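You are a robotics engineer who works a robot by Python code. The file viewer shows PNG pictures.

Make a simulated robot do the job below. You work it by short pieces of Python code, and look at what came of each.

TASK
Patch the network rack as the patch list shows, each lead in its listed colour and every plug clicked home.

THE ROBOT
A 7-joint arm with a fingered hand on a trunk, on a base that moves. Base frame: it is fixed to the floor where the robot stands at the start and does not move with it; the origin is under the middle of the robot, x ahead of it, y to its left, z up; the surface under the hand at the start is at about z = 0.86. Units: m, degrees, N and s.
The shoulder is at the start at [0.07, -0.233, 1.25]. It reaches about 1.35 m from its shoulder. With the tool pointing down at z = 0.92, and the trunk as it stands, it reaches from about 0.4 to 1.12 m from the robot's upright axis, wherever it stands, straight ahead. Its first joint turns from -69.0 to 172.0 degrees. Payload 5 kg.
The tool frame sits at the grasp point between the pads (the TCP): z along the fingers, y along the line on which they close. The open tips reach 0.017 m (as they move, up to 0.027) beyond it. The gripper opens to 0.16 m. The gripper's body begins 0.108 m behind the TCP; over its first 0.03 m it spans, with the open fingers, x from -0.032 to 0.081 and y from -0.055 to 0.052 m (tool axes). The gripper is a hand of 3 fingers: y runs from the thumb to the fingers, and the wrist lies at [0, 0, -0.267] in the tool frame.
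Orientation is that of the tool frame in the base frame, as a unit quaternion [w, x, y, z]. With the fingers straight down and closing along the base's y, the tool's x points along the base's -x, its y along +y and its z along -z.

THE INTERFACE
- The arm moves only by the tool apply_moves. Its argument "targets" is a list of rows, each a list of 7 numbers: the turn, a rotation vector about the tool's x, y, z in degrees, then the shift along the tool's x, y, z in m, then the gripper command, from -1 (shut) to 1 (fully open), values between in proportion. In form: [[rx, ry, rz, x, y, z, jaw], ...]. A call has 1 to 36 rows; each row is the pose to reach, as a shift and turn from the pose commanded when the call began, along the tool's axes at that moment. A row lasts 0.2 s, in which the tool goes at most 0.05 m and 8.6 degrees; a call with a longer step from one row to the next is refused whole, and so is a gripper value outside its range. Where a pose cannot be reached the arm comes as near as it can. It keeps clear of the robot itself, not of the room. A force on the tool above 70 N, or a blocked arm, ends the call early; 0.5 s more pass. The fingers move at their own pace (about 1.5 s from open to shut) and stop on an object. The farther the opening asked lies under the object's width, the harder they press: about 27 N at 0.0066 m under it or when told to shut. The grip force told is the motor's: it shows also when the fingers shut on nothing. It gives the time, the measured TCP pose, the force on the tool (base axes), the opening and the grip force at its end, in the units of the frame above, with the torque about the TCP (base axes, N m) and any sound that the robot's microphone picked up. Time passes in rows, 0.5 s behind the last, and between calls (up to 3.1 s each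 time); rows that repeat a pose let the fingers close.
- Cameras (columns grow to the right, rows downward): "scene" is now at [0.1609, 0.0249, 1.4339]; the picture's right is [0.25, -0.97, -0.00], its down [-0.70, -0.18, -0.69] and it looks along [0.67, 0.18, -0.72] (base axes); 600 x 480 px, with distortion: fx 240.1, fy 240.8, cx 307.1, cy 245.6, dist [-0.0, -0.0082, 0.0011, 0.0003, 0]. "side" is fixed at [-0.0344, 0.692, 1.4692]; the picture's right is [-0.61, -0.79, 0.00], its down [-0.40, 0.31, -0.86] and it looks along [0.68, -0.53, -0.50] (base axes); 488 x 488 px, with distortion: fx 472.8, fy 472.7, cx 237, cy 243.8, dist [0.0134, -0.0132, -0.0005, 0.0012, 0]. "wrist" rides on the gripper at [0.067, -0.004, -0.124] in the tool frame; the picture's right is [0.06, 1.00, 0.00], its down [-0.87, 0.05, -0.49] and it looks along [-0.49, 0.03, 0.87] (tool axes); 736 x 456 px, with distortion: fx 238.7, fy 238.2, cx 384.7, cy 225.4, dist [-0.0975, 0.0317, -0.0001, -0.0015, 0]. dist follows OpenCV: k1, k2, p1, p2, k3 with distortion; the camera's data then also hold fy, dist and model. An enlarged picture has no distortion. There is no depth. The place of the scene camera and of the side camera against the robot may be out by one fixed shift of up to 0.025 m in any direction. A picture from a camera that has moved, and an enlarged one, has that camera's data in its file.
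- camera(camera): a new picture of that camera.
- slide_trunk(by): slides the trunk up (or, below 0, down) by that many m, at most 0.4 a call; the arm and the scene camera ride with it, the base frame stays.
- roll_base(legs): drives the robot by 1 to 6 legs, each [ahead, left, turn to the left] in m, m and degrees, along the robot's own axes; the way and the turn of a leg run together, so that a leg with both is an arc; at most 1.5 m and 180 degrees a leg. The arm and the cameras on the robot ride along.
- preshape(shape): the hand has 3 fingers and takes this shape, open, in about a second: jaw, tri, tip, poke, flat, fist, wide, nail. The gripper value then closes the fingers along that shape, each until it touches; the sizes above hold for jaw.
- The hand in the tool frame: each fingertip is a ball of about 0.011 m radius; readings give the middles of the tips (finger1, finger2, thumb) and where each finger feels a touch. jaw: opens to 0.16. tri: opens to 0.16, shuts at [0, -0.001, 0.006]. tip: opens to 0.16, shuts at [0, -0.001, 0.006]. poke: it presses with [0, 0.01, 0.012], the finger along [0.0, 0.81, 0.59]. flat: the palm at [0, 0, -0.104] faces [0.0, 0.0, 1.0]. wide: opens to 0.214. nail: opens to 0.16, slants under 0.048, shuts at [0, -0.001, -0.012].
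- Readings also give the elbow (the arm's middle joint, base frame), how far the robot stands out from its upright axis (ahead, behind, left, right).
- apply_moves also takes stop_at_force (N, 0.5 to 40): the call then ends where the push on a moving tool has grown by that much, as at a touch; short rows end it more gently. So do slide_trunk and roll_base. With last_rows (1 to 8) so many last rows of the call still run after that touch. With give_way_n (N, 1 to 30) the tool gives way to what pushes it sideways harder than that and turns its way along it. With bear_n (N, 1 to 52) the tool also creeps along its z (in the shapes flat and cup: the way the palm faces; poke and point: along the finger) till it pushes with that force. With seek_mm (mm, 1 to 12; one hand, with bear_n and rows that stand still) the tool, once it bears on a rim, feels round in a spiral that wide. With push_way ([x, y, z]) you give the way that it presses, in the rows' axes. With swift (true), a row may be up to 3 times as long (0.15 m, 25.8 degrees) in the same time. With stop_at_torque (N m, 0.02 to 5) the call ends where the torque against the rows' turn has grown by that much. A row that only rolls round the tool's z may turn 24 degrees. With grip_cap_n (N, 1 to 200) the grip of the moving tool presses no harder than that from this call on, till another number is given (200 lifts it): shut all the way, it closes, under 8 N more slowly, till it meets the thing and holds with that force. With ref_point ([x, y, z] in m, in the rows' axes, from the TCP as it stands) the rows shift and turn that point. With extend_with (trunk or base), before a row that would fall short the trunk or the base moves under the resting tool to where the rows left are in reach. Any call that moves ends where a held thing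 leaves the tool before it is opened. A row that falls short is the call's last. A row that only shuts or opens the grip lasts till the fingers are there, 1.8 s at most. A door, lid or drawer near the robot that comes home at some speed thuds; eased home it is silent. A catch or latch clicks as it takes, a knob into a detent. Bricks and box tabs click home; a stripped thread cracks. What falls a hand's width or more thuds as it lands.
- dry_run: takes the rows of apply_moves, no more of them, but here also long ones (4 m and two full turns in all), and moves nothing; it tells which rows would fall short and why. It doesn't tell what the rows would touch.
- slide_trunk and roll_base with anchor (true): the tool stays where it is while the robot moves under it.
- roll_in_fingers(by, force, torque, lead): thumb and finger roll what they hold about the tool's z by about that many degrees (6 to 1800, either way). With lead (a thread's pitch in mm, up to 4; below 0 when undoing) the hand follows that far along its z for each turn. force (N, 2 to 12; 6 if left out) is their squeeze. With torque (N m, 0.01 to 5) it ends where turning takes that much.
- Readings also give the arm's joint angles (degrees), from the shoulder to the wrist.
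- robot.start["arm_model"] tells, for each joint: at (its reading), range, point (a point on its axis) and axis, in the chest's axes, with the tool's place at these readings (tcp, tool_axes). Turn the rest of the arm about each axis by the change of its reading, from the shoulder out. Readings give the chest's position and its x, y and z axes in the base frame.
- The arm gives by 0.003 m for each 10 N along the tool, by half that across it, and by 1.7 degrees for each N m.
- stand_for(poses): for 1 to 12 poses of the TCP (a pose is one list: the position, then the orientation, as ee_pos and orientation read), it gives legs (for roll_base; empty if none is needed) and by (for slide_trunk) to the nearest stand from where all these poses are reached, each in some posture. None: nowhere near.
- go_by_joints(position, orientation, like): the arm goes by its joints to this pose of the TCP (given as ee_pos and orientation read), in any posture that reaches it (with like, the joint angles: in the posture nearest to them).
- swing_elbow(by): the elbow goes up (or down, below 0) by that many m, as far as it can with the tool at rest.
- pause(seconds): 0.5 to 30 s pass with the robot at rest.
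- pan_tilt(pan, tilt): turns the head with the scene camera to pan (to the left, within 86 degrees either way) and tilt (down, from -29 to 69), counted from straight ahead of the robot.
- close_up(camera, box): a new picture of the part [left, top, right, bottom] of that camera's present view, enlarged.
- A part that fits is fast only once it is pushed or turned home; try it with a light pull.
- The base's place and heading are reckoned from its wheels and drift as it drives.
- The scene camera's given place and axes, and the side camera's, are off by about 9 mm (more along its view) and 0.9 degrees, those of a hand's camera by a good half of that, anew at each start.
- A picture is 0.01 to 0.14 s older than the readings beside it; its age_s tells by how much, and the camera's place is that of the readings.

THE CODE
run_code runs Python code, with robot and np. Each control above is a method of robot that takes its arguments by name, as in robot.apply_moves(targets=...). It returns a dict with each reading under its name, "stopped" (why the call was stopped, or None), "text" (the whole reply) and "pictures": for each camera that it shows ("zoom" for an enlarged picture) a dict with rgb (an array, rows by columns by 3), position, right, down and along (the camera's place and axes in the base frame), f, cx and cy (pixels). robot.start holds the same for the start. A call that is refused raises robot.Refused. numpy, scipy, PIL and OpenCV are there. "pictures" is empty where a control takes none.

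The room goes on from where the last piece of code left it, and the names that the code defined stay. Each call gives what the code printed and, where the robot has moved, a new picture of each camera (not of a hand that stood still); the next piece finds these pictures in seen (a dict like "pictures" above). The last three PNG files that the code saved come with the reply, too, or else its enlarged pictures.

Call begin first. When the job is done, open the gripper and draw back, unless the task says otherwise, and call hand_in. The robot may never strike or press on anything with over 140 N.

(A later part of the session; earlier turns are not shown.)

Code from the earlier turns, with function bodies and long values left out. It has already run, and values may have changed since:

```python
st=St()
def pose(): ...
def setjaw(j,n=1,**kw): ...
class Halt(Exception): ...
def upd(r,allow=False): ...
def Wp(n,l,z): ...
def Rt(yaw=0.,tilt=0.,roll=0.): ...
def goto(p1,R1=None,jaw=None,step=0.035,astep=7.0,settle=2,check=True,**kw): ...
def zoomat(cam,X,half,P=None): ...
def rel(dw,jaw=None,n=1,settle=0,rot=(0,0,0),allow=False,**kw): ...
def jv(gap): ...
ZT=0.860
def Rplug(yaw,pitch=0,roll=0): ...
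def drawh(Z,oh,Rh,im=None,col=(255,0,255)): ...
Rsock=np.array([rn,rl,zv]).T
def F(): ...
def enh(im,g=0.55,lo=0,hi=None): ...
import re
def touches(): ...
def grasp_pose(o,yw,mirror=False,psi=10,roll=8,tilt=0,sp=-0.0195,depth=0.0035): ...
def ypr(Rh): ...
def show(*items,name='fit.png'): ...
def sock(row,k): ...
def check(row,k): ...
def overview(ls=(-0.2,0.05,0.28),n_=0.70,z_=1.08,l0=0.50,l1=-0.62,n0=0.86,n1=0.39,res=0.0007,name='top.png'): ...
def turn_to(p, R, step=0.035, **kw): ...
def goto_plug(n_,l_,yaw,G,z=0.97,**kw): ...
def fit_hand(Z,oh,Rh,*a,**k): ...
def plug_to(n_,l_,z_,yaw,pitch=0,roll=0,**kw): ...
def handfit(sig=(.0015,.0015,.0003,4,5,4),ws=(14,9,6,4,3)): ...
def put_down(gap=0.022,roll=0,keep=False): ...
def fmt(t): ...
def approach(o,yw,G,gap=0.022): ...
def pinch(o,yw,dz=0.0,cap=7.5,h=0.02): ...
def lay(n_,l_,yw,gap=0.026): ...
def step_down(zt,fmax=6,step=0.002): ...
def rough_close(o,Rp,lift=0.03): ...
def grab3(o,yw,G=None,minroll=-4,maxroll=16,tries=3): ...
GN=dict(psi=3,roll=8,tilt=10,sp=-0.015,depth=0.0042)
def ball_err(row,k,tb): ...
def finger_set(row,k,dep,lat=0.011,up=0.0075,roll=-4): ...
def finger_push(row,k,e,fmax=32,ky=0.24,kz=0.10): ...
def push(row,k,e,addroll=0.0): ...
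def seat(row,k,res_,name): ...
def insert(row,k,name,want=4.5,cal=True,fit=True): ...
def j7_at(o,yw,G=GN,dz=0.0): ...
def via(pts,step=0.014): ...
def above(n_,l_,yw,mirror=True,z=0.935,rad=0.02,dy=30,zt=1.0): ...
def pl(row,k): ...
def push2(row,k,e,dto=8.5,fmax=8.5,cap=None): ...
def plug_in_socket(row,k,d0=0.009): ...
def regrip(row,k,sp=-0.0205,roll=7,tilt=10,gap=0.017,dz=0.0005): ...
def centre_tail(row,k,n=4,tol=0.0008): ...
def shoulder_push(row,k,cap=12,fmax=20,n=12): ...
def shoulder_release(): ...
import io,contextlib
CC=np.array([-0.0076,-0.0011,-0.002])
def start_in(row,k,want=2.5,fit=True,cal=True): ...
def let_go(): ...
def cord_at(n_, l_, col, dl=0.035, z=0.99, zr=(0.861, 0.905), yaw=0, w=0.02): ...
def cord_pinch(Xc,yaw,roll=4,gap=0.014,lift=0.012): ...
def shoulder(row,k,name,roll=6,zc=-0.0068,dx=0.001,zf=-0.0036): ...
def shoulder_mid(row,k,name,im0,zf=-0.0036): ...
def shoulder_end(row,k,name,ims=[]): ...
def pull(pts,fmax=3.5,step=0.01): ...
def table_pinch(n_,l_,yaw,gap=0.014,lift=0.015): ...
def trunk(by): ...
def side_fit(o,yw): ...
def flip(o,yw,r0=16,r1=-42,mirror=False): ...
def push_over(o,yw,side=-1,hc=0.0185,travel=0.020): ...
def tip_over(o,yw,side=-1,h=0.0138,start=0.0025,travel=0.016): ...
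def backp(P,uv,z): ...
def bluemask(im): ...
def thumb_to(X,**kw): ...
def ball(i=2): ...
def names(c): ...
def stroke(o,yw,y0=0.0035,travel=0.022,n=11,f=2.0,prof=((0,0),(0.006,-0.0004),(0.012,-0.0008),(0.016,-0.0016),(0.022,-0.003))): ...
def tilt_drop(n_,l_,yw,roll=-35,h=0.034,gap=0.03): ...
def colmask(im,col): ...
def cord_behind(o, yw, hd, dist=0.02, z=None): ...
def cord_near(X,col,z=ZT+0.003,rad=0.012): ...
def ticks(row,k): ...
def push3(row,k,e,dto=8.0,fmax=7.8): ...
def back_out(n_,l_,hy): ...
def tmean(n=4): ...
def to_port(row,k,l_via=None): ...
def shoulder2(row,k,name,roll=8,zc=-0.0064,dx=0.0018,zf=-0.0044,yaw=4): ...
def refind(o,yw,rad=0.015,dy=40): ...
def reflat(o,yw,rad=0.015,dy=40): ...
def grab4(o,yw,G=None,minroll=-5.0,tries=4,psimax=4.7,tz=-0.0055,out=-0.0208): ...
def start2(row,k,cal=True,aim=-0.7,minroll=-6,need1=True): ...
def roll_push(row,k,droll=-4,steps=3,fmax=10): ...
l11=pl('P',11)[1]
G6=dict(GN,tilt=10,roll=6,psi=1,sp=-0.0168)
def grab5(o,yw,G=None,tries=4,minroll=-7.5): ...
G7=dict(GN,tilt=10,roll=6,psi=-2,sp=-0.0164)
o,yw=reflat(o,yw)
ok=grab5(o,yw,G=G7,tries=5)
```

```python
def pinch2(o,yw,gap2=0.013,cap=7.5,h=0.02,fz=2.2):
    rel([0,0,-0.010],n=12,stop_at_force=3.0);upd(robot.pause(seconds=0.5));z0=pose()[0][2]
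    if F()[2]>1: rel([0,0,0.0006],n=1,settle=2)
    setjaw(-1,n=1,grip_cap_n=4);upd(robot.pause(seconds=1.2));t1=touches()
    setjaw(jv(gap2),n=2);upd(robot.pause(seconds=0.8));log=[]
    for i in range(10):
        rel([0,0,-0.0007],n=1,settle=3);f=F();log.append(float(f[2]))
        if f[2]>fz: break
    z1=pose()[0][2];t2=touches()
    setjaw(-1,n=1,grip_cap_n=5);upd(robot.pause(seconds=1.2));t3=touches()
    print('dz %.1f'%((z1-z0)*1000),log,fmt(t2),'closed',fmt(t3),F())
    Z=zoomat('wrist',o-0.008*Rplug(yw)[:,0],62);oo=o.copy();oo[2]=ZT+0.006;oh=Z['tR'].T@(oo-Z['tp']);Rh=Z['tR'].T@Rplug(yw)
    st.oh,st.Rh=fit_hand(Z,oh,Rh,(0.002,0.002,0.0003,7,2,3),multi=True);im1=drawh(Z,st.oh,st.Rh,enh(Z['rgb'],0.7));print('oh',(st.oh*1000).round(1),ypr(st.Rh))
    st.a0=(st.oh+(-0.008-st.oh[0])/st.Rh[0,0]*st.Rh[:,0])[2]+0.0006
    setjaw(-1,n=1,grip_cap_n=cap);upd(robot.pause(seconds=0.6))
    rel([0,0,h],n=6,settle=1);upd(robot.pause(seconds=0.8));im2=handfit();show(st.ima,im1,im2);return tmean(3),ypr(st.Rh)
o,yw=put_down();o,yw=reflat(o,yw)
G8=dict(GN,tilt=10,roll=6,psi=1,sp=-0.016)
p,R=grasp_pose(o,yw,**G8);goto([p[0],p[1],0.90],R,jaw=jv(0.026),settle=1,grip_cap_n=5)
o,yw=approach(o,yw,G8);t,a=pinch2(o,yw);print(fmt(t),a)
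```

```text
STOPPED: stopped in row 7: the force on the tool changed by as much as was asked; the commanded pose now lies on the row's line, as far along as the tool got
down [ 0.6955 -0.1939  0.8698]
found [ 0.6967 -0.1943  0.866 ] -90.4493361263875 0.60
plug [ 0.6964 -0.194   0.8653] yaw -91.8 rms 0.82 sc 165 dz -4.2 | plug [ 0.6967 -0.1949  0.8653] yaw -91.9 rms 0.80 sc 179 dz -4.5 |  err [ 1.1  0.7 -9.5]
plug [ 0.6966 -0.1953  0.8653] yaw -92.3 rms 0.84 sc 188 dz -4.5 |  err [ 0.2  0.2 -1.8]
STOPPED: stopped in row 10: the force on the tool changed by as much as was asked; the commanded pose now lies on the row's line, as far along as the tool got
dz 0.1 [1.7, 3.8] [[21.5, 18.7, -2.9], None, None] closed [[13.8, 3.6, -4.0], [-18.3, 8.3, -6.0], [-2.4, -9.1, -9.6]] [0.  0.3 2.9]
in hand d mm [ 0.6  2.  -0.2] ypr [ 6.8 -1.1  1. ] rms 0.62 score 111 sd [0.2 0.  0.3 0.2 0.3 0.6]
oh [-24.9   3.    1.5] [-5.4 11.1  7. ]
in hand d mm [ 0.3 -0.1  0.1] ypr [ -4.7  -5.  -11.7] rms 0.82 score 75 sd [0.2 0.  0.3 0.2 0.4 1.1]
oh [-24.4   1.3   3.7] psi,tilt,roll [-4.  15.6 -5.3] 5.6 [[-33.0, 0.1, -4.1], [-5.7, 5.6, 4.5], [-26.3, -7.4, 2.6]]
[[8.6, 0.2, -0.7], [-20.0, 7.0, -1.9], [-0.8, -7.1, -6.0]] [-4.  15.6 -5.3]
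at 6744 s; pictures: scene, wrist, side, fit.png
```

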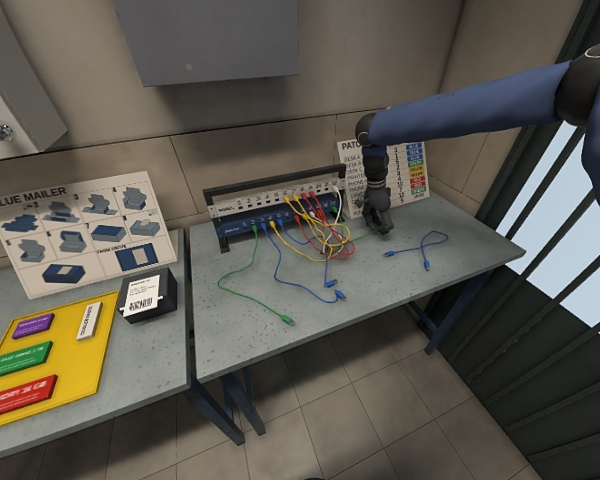

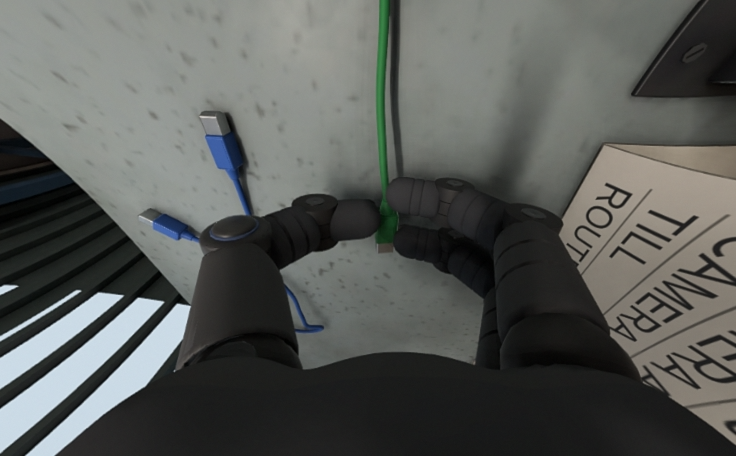

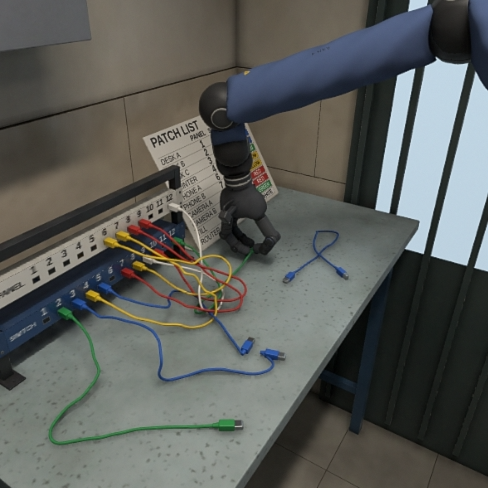

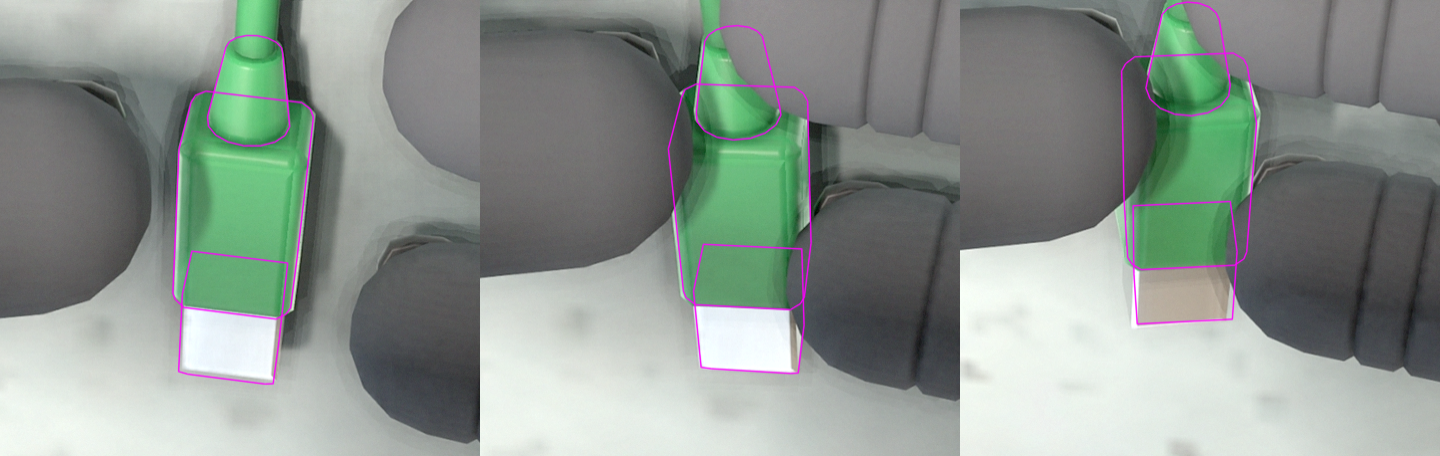

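```python
for i_ in range(2): im_=handfit()
show(im_);print(fmt(tmean(2)))
```

```text
in hand d mm [-0.1 -0.1  0.2] ypr [-1.4  0.1 -2. ] rms 0.69 score 85 sd [0.2 0.  0.3 0.2 0.4 0.9]
oh [-24.4   0.6   3.6] psi,tilt,roll [-3.2 15.5 -7.3] 5.5 [[-32.9, 1.2, -5.0], [-6.0, 6.1, 4.7], [-25.5, -7.1, 1.6]]
in hand d mm [-0.1  0.   0.2] ypr [ 0.3 -0.1  0.8] rms 0.75 score 86 sd [0.2 0.  0.3 0.2 0.4 0.9]
oh [-24.5   0.7   3.6] psi,tilt,roll [-3.2 15.6 -6.5] 5.5 [[-32.9, 1.2, -5.0], [-6.0, 6.1, 4.6], [-25.6, -7.1, 1.6]]
[[8.8, 0.4, -1.2], [-20.4, 7.1, -1.8], [-1.4, -7.4, -5.9]]
at 6745 s; pictures: scene, wrist, side, fit.png
```

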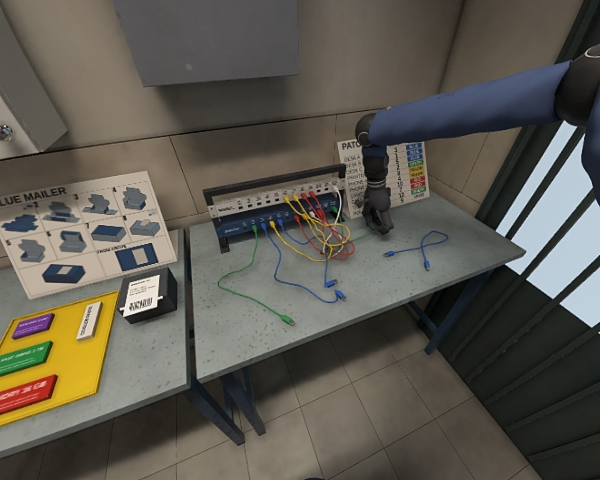

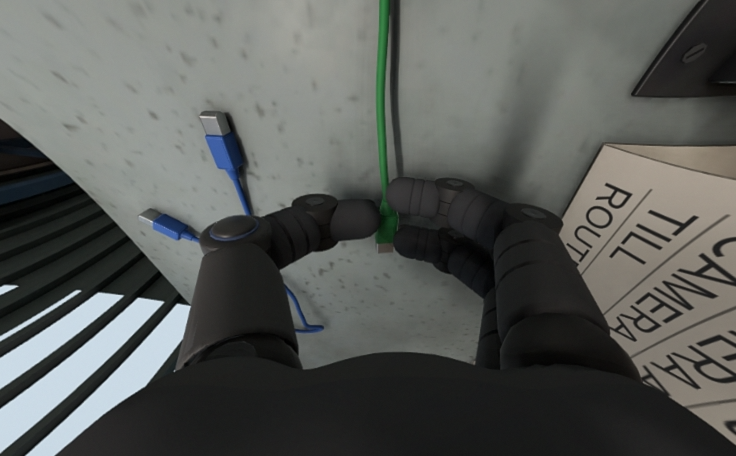

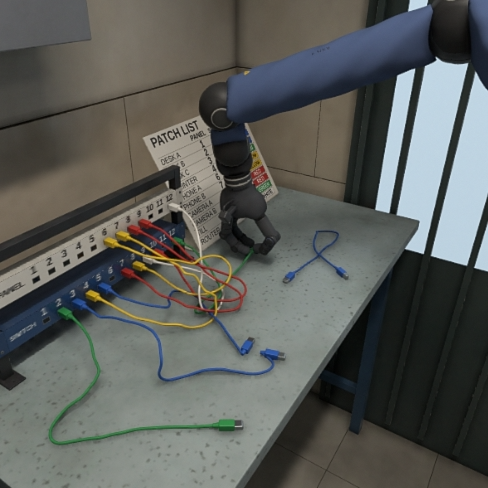

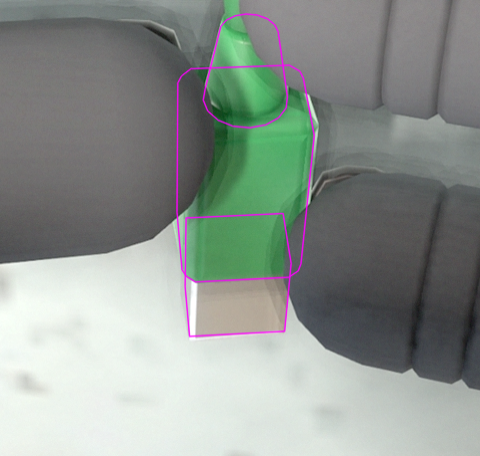

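```python
for w_ in ((0.705,-0.165,0.94,-72),(0.725,-0.115,1.015,-45),(0.745,-0.06,1.048,-18),(0.768,l11-0.002,1.043,-2)):
    plug_to(*w_,step=0.014,astep=5,settle=0,stop_at_force=4);f_=F();print(f_,fmt(touches()))
plug_to(0.776,l11,1.030,0,step=0.008,settle=2,stop_at_force=5);upd(robot.pause(seconds=0.6));print(F())
print(start2('P',11,aim=-2.2,minroll=-13,need1=False))
```

```text
[ 0.5 -1.1 -0.9] [[9.5, 0.9, -0.3], [-20.2, 6.8, -2.3], [-0.8, -6.9, -6.1]]
[ 0.5  0.6 -0.7] [[9.0, 1.1, -1.7], [-20.5, 6.9, -1.9], [-1.8, -7.0, -5.1]]
[ 0.9  0.4 -0.4] [[8.9, 1.3, -1.2], [-20.9, 6.8, -2.3], [-0.8, -6.6, -3.7]]
[ 0.4  0.4 -0.7] [[9.2, 0.7, -0.8], [-21.0, 6.8, -2.0], [-0.7, -7.1, -4.7]]
[-0.1  0.  -0.3]
in hand d mm [0.7 0.  0.2] ypr [-3.2  3.8 -1.6] rms 0.81 score 108 sd [0.2 0.  0.3 0.1 0.3 0.7]
oh [-24.   -0.2   2.3] psi,tilt,roll [-0.4 11.8 -8.2] 7.2 [[-32.8, 0.9, -4.1], [-4.0, 5.7, 4.8], [-23.4, -7.3, 1.0]]
e [-2.7  0.  -0.1] [ 0.8 -0.4 -1.2] [-1.5 12.2 -9.4] [[8.9, 0.2, -0.9], [-19.1, 7.3, -1.5], [-0.8, -7.0, -3.9]]
-1.6:[-0.2, -0.0, -0.5] -0.5:[-0.0, -0.1, -0.0] 0.4:[-1.1, 0.3, 1.1] 1.3:[-2.0, 0.7, 1.3] 2.2:[-2.9, 1.1, 0.9] 3.2:[-3.7, -0.3, 0.0] 3.9:[-5.3, -0.1, 1.8] 4.9:[-6.1, 0.6, 0.6] 6.0:[-5.9, 0.4, 0.3] 6.9:[-6.9, 0.4, 0.1] 7.4:[-10.2, 1.4, 1.6] [[8.3, 1.0, -1.9], [-19.5, 6.7, 0.2], [-3.2, -14.1, -5.0]] force
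force
at 6791 s; pictures: scene, wrist, side, fit.png
```

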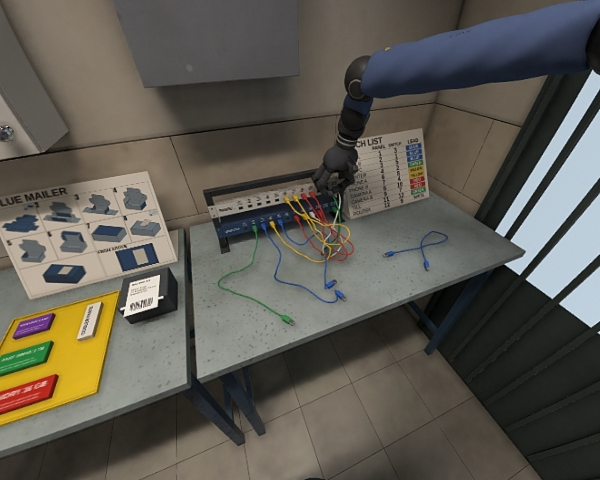

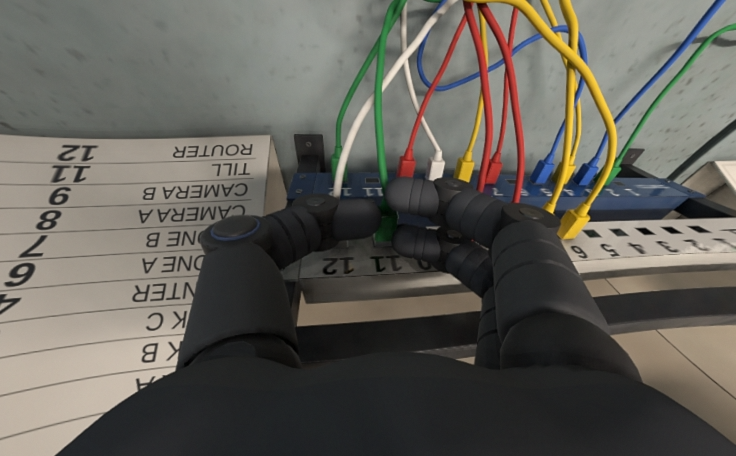

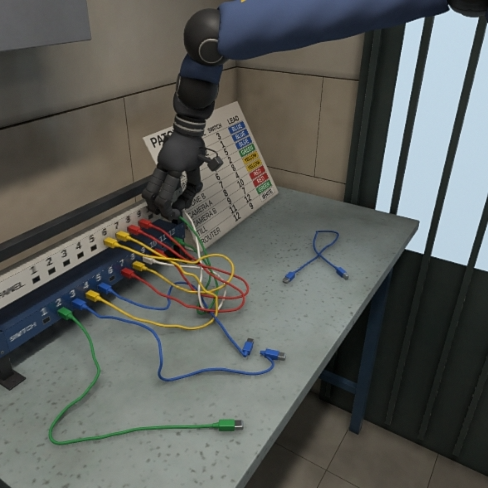

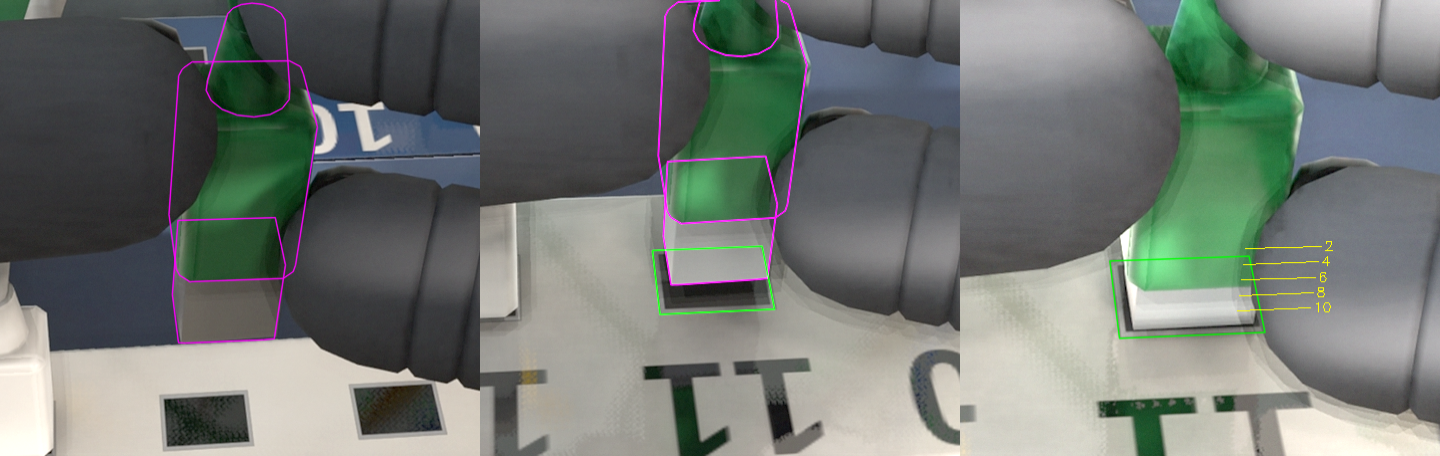

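```python
roll_push('P',11,droll=-5,steps=2,fmax=10.5)
```

```text
rolled [-8.8 -0.7  0. ] [[8.9, 1.0, -1.6], [-17.4, 6.1, -2.2], [-2.3, -8.6, -6.3]]
[-11.3  -0.2   0.2] [[9.7, 0.6, -3.3], [-16.7, 5.2, -2.2], [-2.4, -9.8, -5.5]]
at 6794 s; pictures: scene, wrist, side, fit.png
```

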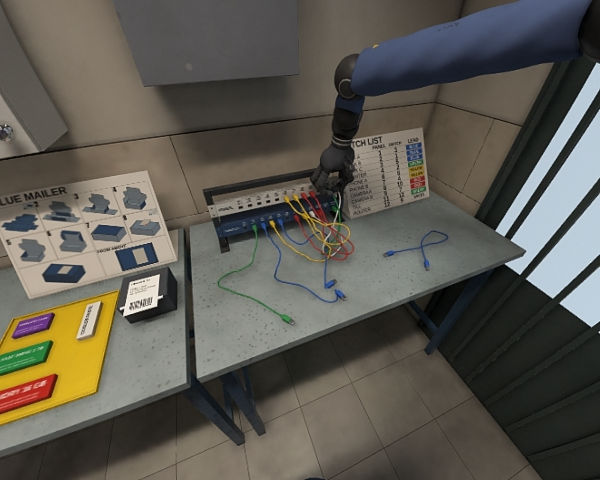

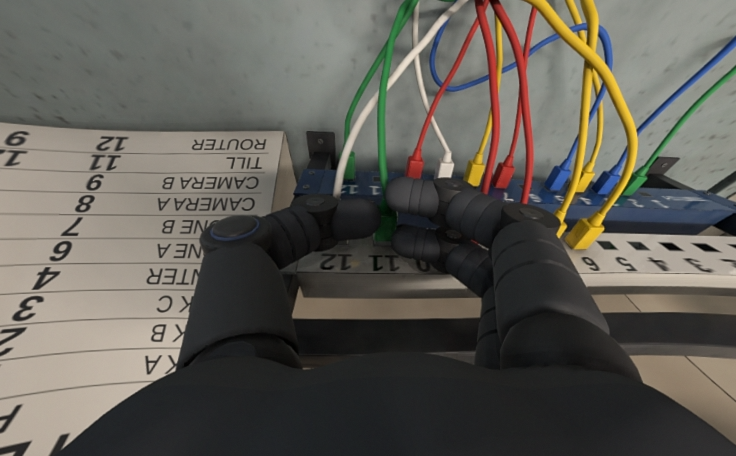

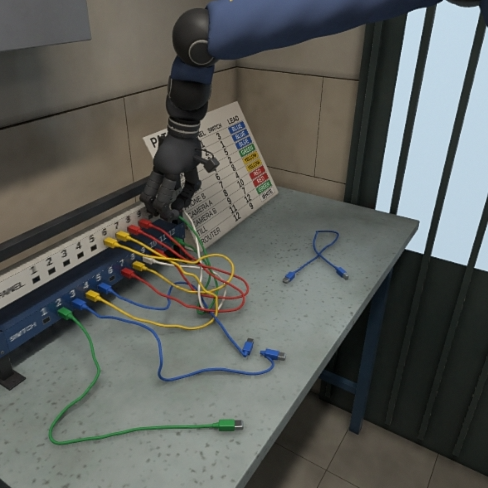

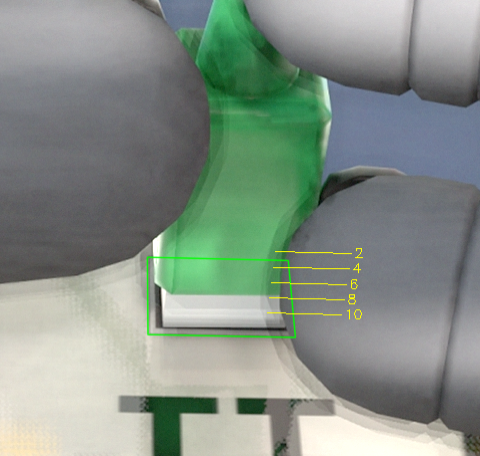

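```python
let_go();shoulder2('P',11,'green G2',roll=7.5,zc=-0.0062,zf=-0.0042)
```

```text
tail [-30.2   0.4  -1.8] dep 6.7
STOPPED: stopped in row 6: the force on the tool changed by as much as was asked; the commanded pose now lies on the row's line, as far along as the tool got
want [-28.4   0.9  -6.2] at [-29.8   0.3  -3.1] [ 0.1 -2.9  2.1] [None, [-16.1, 53.8, -15.0], None]
Traceback (most recent call last):
  File "code380", line 1, in <module>
    let_go();shoulder2('P',11,'green G2',roll=7.5,zc=-0.0062,zf=-0.0042)
             ~~~~~~~~~^^^^^^^^^^^^^^^^^^^^^^^^^^^^^^^^^^^^^^^^^^^^^^^^^^
  File "code353", line 13, in shoulder2
    if abs(e-X).max()>0.0024: raise Halt('not in place')
                              ^^^^^^^^^^^^^^^^^^^^^^^^^^
Halt: not in place
at 6813 s; pictures: scene, wrist, side, fit.png
```

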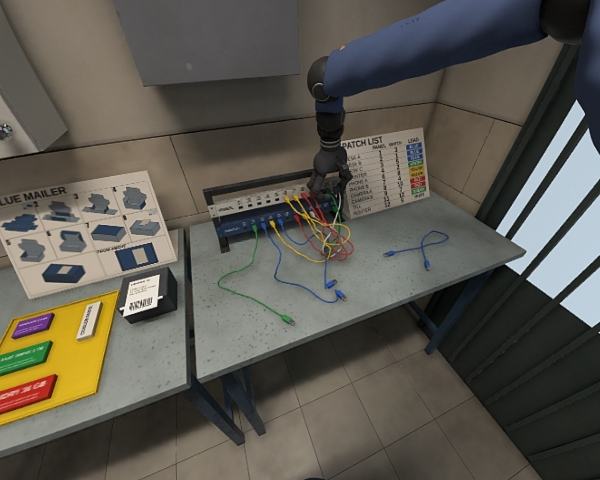

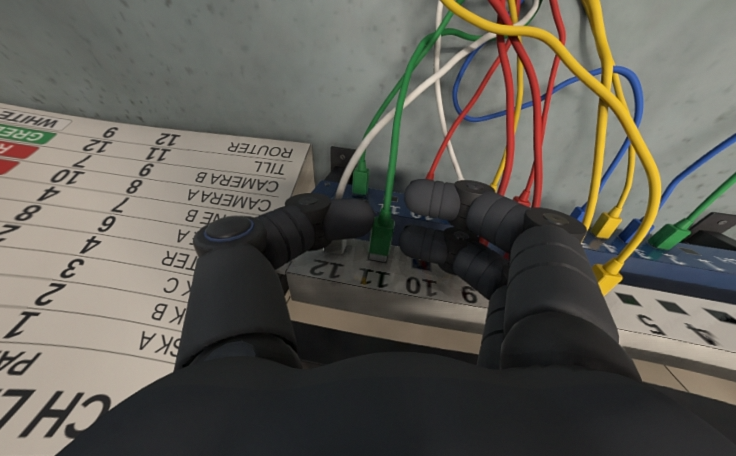

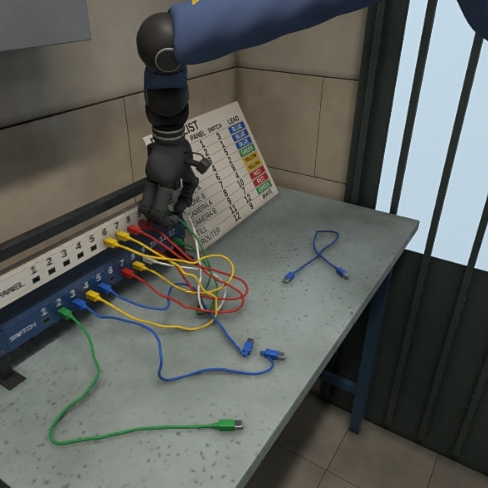

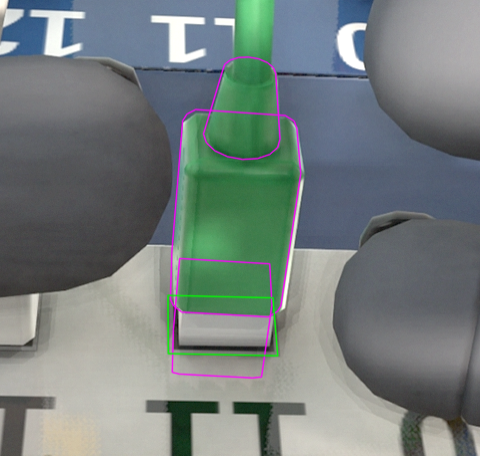

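```python
rel(Rsock@[-0.003,0,0.011],n=5,settle=2);upd(robot.pause(seconds=0.5))
shoulder2('P',11,'green G2',roll=3,zc=-0.0062,zf=-0.0042)
```

```text
tail [-29.1   0.8  -4.2] dep 7.6
STOPPED: stopped in row 6: the force on the tool changed by as much as was asked; the commanded pose now lies on the row's line, as far along as the tool got
want [-27.3   1.3  -6.2] at [-27.7   1.4  -5.2] [-2.7 -1.5  3.9] [None, [-16.2, 53.3, -13.6], [-2.2, -30.1, -6.0]]
closed [-0.9  0.   1.8] [None, [-13.5, 4.7, -9.7], [-4.7, -12.3, -9.4]]
  tail [-30.9   2.6  -0.3] c [-27.4   2.   -6. ] [-0.9  0.   1.8] [None, [-13.5, 4.7, -9.7], [-4.7, -12.3, -9.4]]
  tail [-30.2   1.6  -2.1] c [-27.6   1.   -5.9] [0.3 1.9 2. ] [None, [-13.8, 4.3, -9.0], [-3.4, -14.2, -9.4]]
  tail [-29.9   0.5  -2.7] c [-27.4  -0.3  -5.2] [-2.3  1.9  0.7] [None, [-14.8, 4.9, -10.1], [-4.2, -12.7, -9.2]]
  tail [-29.7   0.7  -2.7] c [-27.6  -0.   -4.5] [-1.4  1.3 -0.5] [None, [-13.8, 3.6, -10.0], [-4.9, -9.9, -10.0]]
  >> heard: snap
[-4.8, 0.9, 1.4] [-6.5, 1.4, 0.0] [-8.5, 1.0, 0.7] [-8.6, 0.9, 1.4] [-11.1, 1.3, 1.8] [-12.3, 1.2, 1.9] [-14.9, 1.7, 2.4] [-15.4, 1.9, 2.0] [-16.0, 1.2, 2.0] [-16.6, 1.0, 2.2] [None, [-13.9, 4.6, -9.2], [-3.8, -17.3, -7.9]] True
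rack n=6 dt [-1.   0.2 -1.5] rms 0.09 | depth 11.7 [-0.2 -0.2] [-2.7 -0.3  1.3] rms 0.66 sc 132
OK ['S12', 'S10', 'S5', 'S9', 'S8', 'P12', 'S7', 'P9', 'S4', 'P8', 'P7', 'S3', 'S2', 'P6', 'P11']
at 6853 s; pictures: scene, wrist, side, fit.png
```

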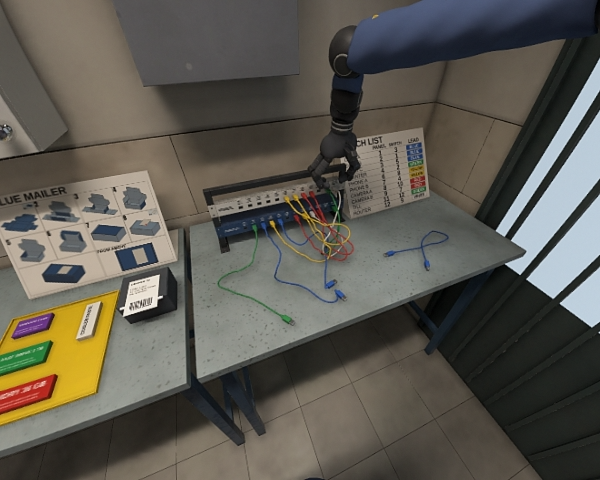

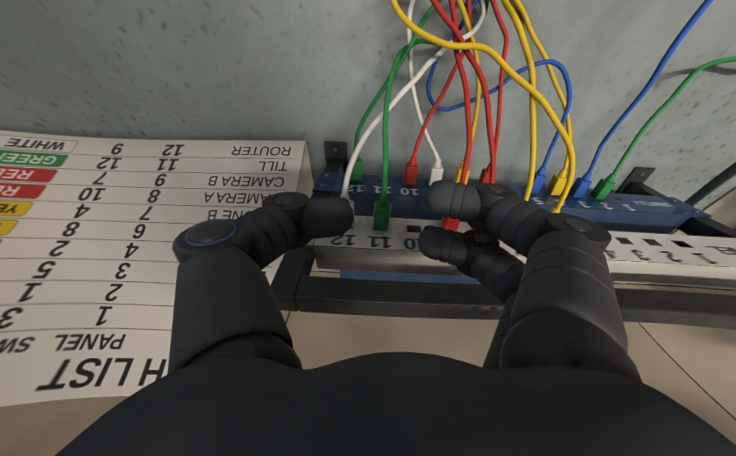

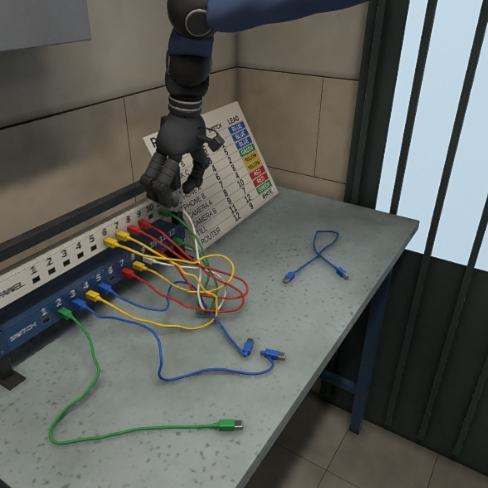

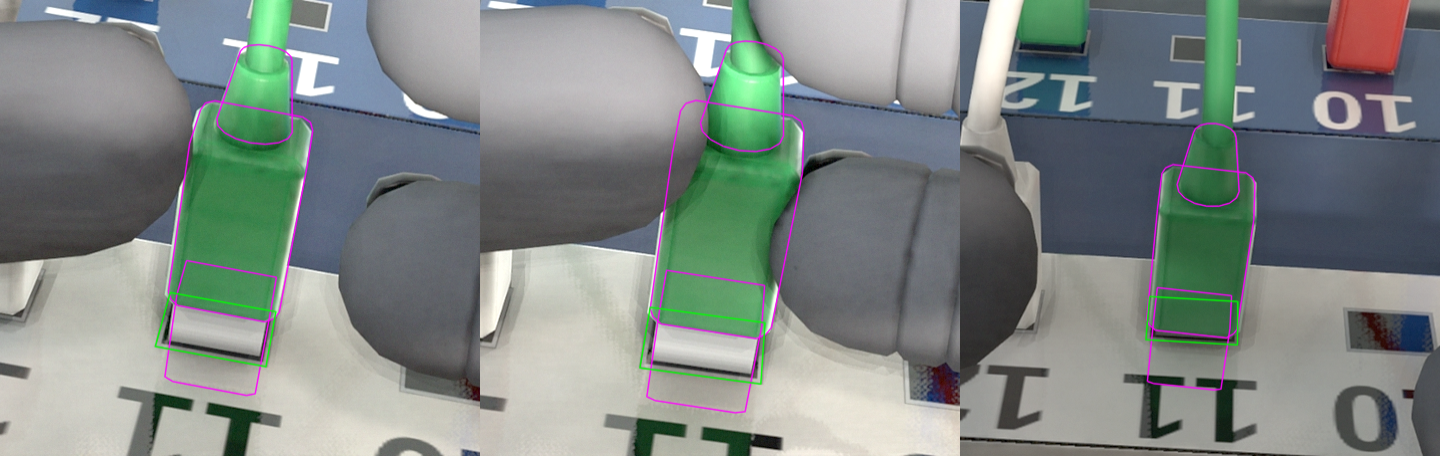

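```python
p,R=pose();goto(sock('P',11)+Rsock@np.array([-0.034,0.001,0.014])-R@CC,R,jaw=jv(0.018),step=0.008,settle=3,stop_at_force=4);upd(robot.pause(seconds=0.6))
try: shoulder2('P',11,'green G2',roll=3,zc=-0.0058,zf=-0.004,dx=0.001)
except Halt as e: print('halt',e)
```

```text
tail [-25.4   1.    0.3] dep 11.6
STOPPED: stopped in row 5: the force on the tool changed by as much as was asked; the commanded pose now lies on the row's line, as far along as the tool got
STOPPED: stopped in row 5: the force on the tool changed by as much as was asked; the commanded pose now lies on the row's line, as far along as the tool got
STOPPED: stopped in row 7: the force on the tool changed by as much as was asked; the commanded pose now lies on the row's line, as far along as the tool got
want [-24.4   1.5  -5.8] at [-25.8   1.   -3.9] [-2.2  0.7  1.9] [None, None, [-7.7, -27.1, -7.8]]
closed [-0.8 -0.2  0.1] [None, [-14.3, 4.4, -11.2], [-5.7, -12.2, -6.2]]
  tail [-25.7   0.7   0.9] c [-25.6   1.   -4.8] [-0.8 -0.2  0.1] [None, [-14.3, 4.4, -11.2], [-5.7, -12.2, -6.2]]
[-4.7, -0.4, -0.1] [-5.6, -0.8, 0.1] [-9.1, -0.2, -0.3] [-9.9, -0.8, 1.9] [-12.5, 0.8, 1.6] [-17.3, 0.0, 2.1] [-18.1, -0.4, 2.5] [-23.4, -1.8, 2.7] [None, [-14.2, 4.4, -8.1], [-5.8, -6.3, -2.4]] False
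halt no snap
at 6879 s; pictures: scene, wrist, side, fit.png
```

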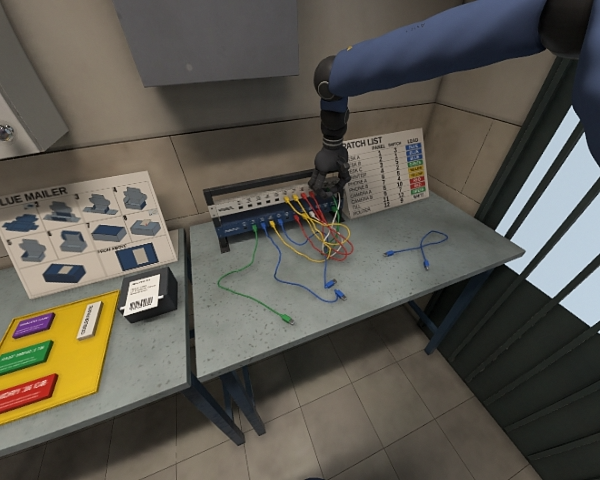

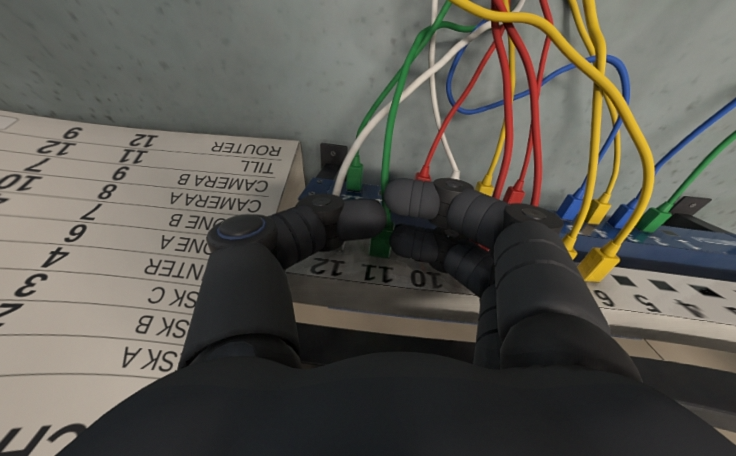

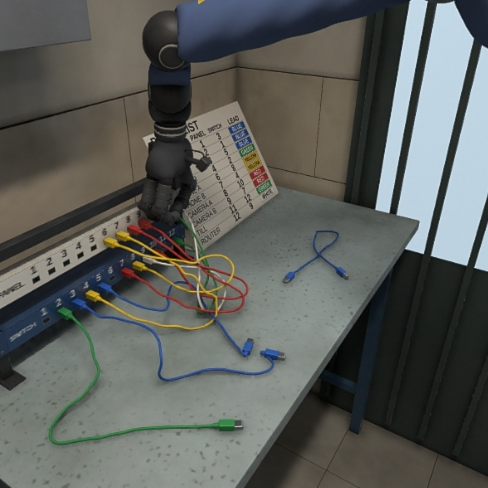

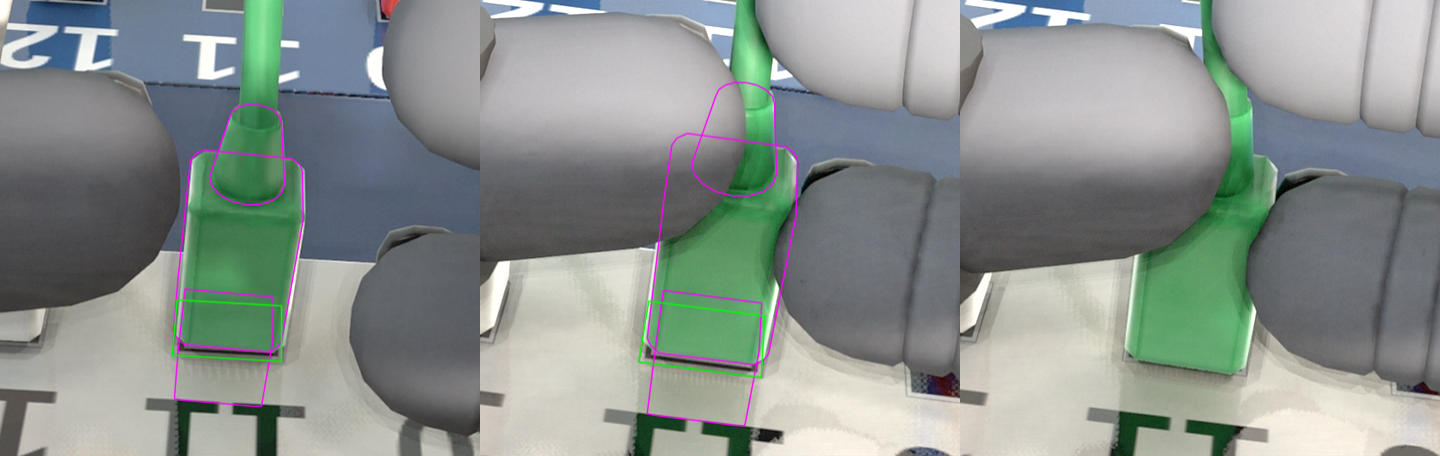

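```python
shoulder_release();im_=check('P',11);show(im_)
```

```text
rack n=5 dt [-1.5  0.9 -0.4] rms 0.11 | depth 13.6 [-0.4 -0.2] [-1.4  3.2  0.7] rms 0.79 sc 123
at 6887 s; pictures: scene, wrist, side, fit.png
```

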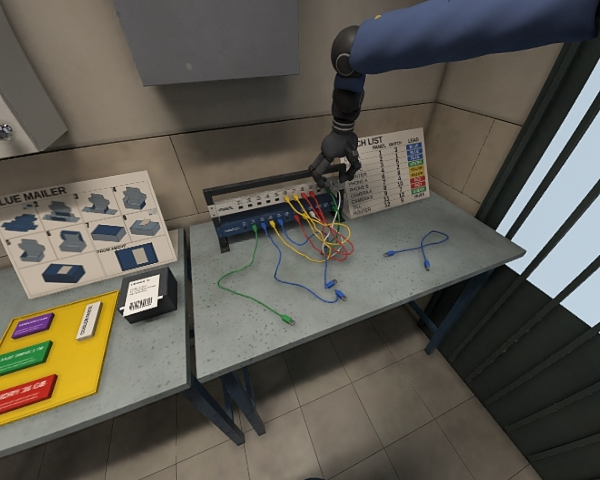

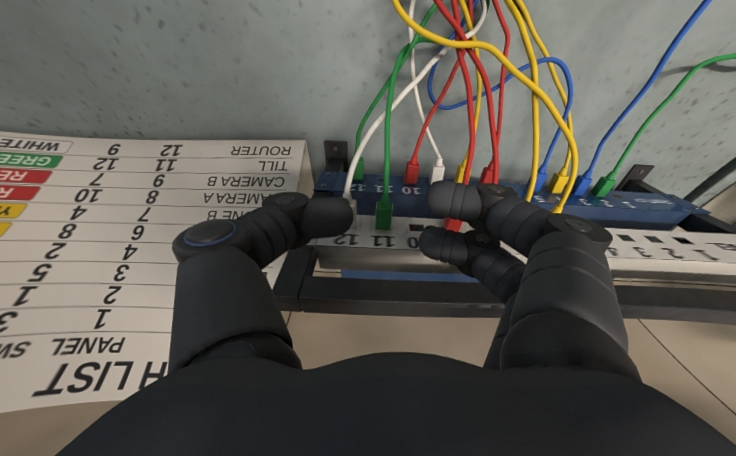

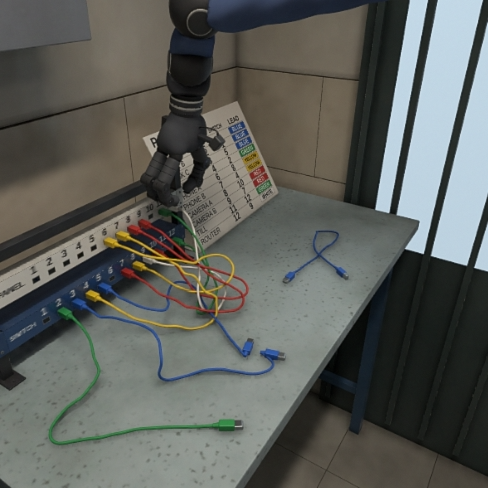

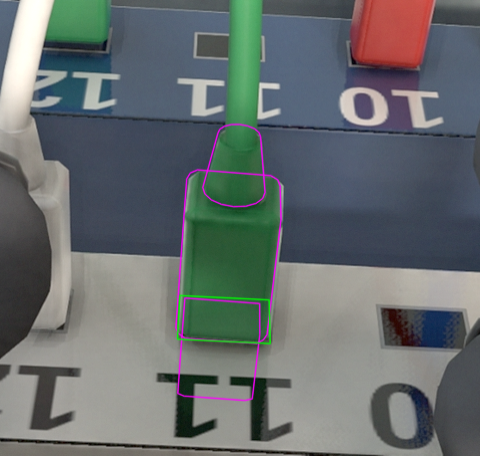

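```python
p,R=pose();goto(Wp(0.72,-0.02,1.14),R,settle=0)
overview(ls=(0.08,0.30),n_=0.60,z_=1.12,l0=0.52,l1=-0.12,n0=0.86,n1=0.40,res=0.0005)
```

```text
at 6895 s; pictures: scene, wrist, side, top.png
```

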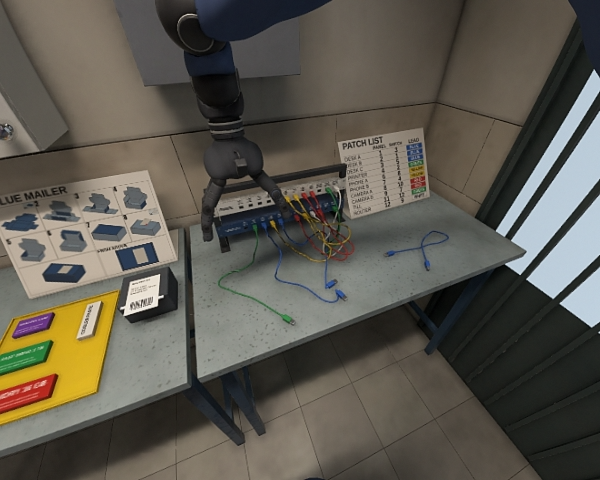

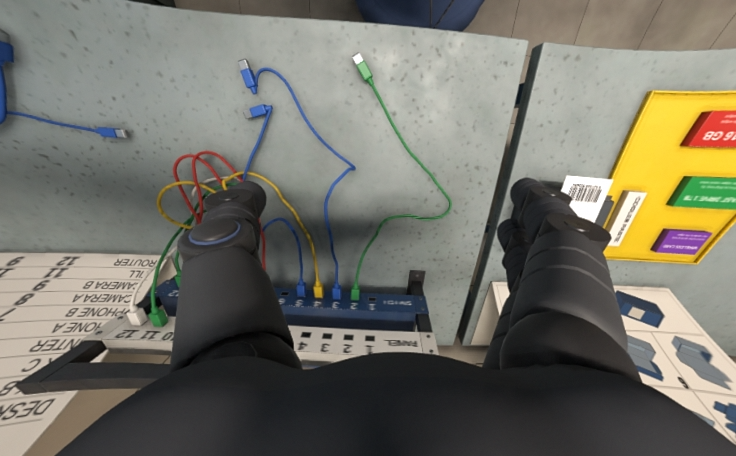

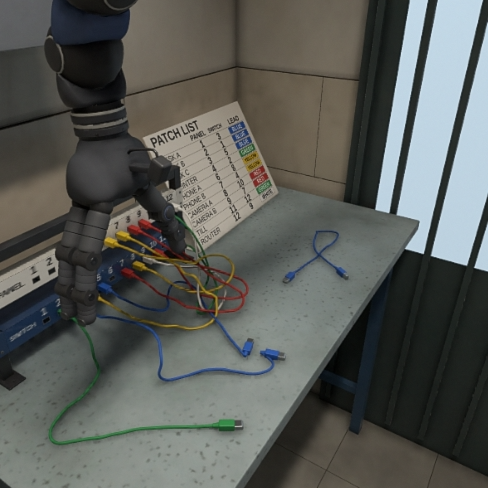

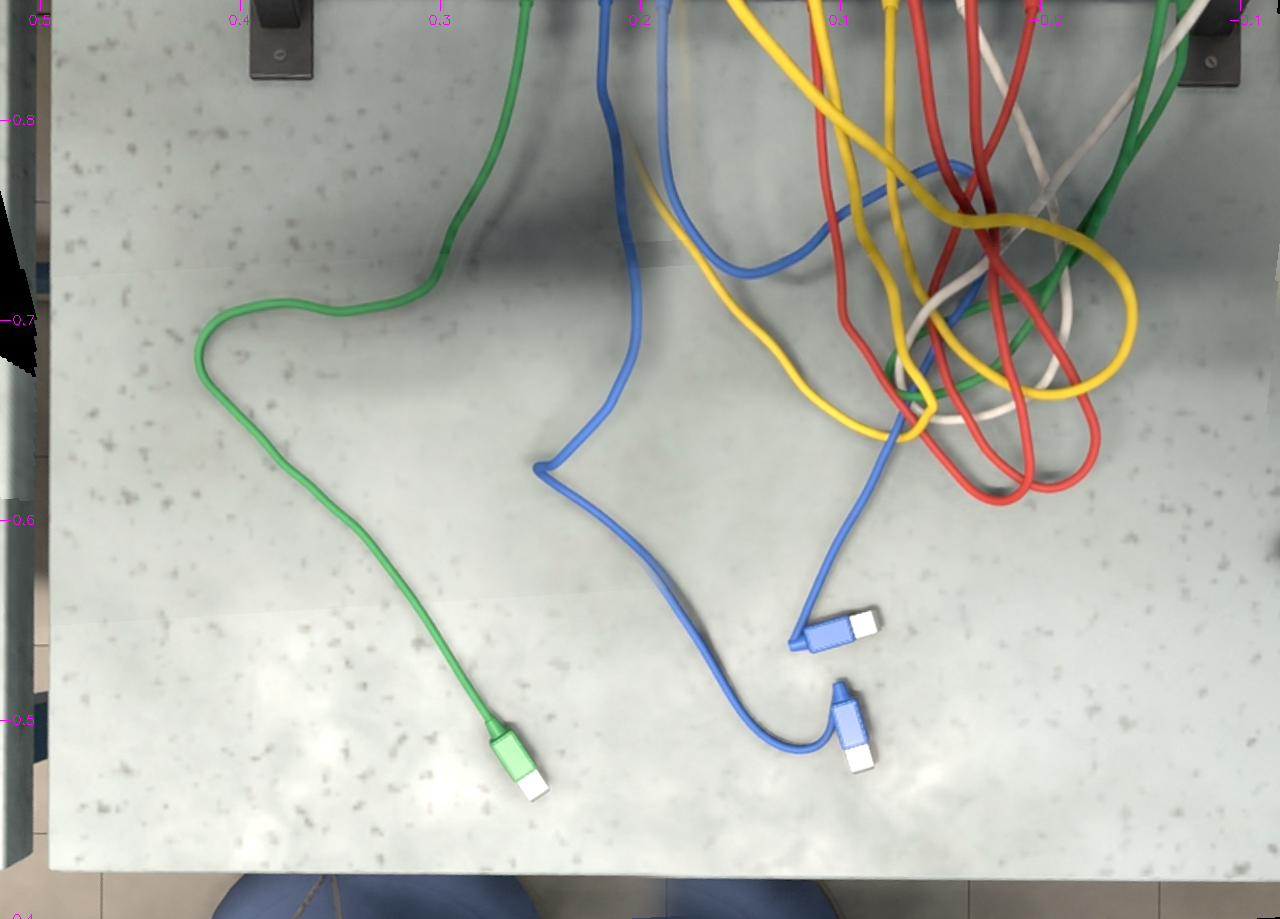

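```python
def grab6(o,yw,G=None,tries=3):
    G=dict(G or G8)
    for i in range(tries):
        buf=io.StringIO()
        with contextlib.redirect_stdout(buf):
            p,R=grasp_pose(o,yw,**G);p0,R0=pose()
            if p0[2]>0.895: goto([p[0],p[1],min(p0[2],0.93)],R,jaw=jv(0.026),settle=1,grip_cap_n=5)
            o,yw=approach(o,yw,G);t,a=pinch2(o,yw)
        tx=buf.getvalue();cl=re.findall(r'dz -?\d\S* \[.*',tx)
        ok=t[1] is not None and t[2] is not None and -10<=a[2]<=12 and 9<a[1]<17.5 and -6<a[0]<2.5 and t[2][2]<-0.005 and st.oh[0]<-0.0225 and (t[1][0]<-0.0115 or t[2][2]<-0.0065) and (t[0] is not None or st.oh[0]<-0.0235)
        print('== try',i,'OK' if ok else 'bad',a,(st.oh*1000).round(1),cl[-1:],'->',fmt(t),st.r['gripper_force'],G['sp'])
        if ok or i==tries-1: return ok
        if st.oh[0]>-0.0225: G['sp']-=0.0004
        with contextlib.redirect_stdout(io.StringIO()): o,yw=put_down(keep=a[1]>16);o,yw=reflat(o,yw)
st.col='green';setjaw(jv(0.04),n=2,grip_cap_n=5)
turn_to(Wp(0.52,0.28,1.03),Rt(110,0,0));turn_to(Wp(0.49,0.27,1.0),Rt(205,5,3));print(st.r['joint angles'])
o,yw=goto_plug(0.483,0.263,212,G8,z=0.98,rad=0.02,dy=20)
ok=grab6(o,yw);print(ok,st.r['joint angles'])
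```

```text
[134.0, 13.2, -128.9, 126.7, -44.2, 25.9, -112.1]
found [0.4705 0.2562 0.866 ] 212 0.55
plug [0.4708 0.2553 0.8653] yaw 213.6 rms 0.76 sc 150 dz -4.5 | == try 0 OK [-1.2 15.2 -3.3] [-24.6   0.    4.1] ['dz 0.3 [0.3, 2.0, 3.2] [[20.6, 19.1, -2.8], None, None] closed [[14.3, 4.6, -2.7], [-18.1, 6.6, -5.1], [-2.2, -9.6, -8.0]] [ 0.4 -0.1  3. ]'] -> [[9.1, -0.1, -1.2], [-18.8, 7.4, -3.1], [-1.1, -6.9, -6.9]] 5.1 -0.016
True [117.2, 12.9, -126.6, 121.4, -52.9, 19.7, -126.0]
at 6937 s; pictures: scene, wrist, side, fit.png
```

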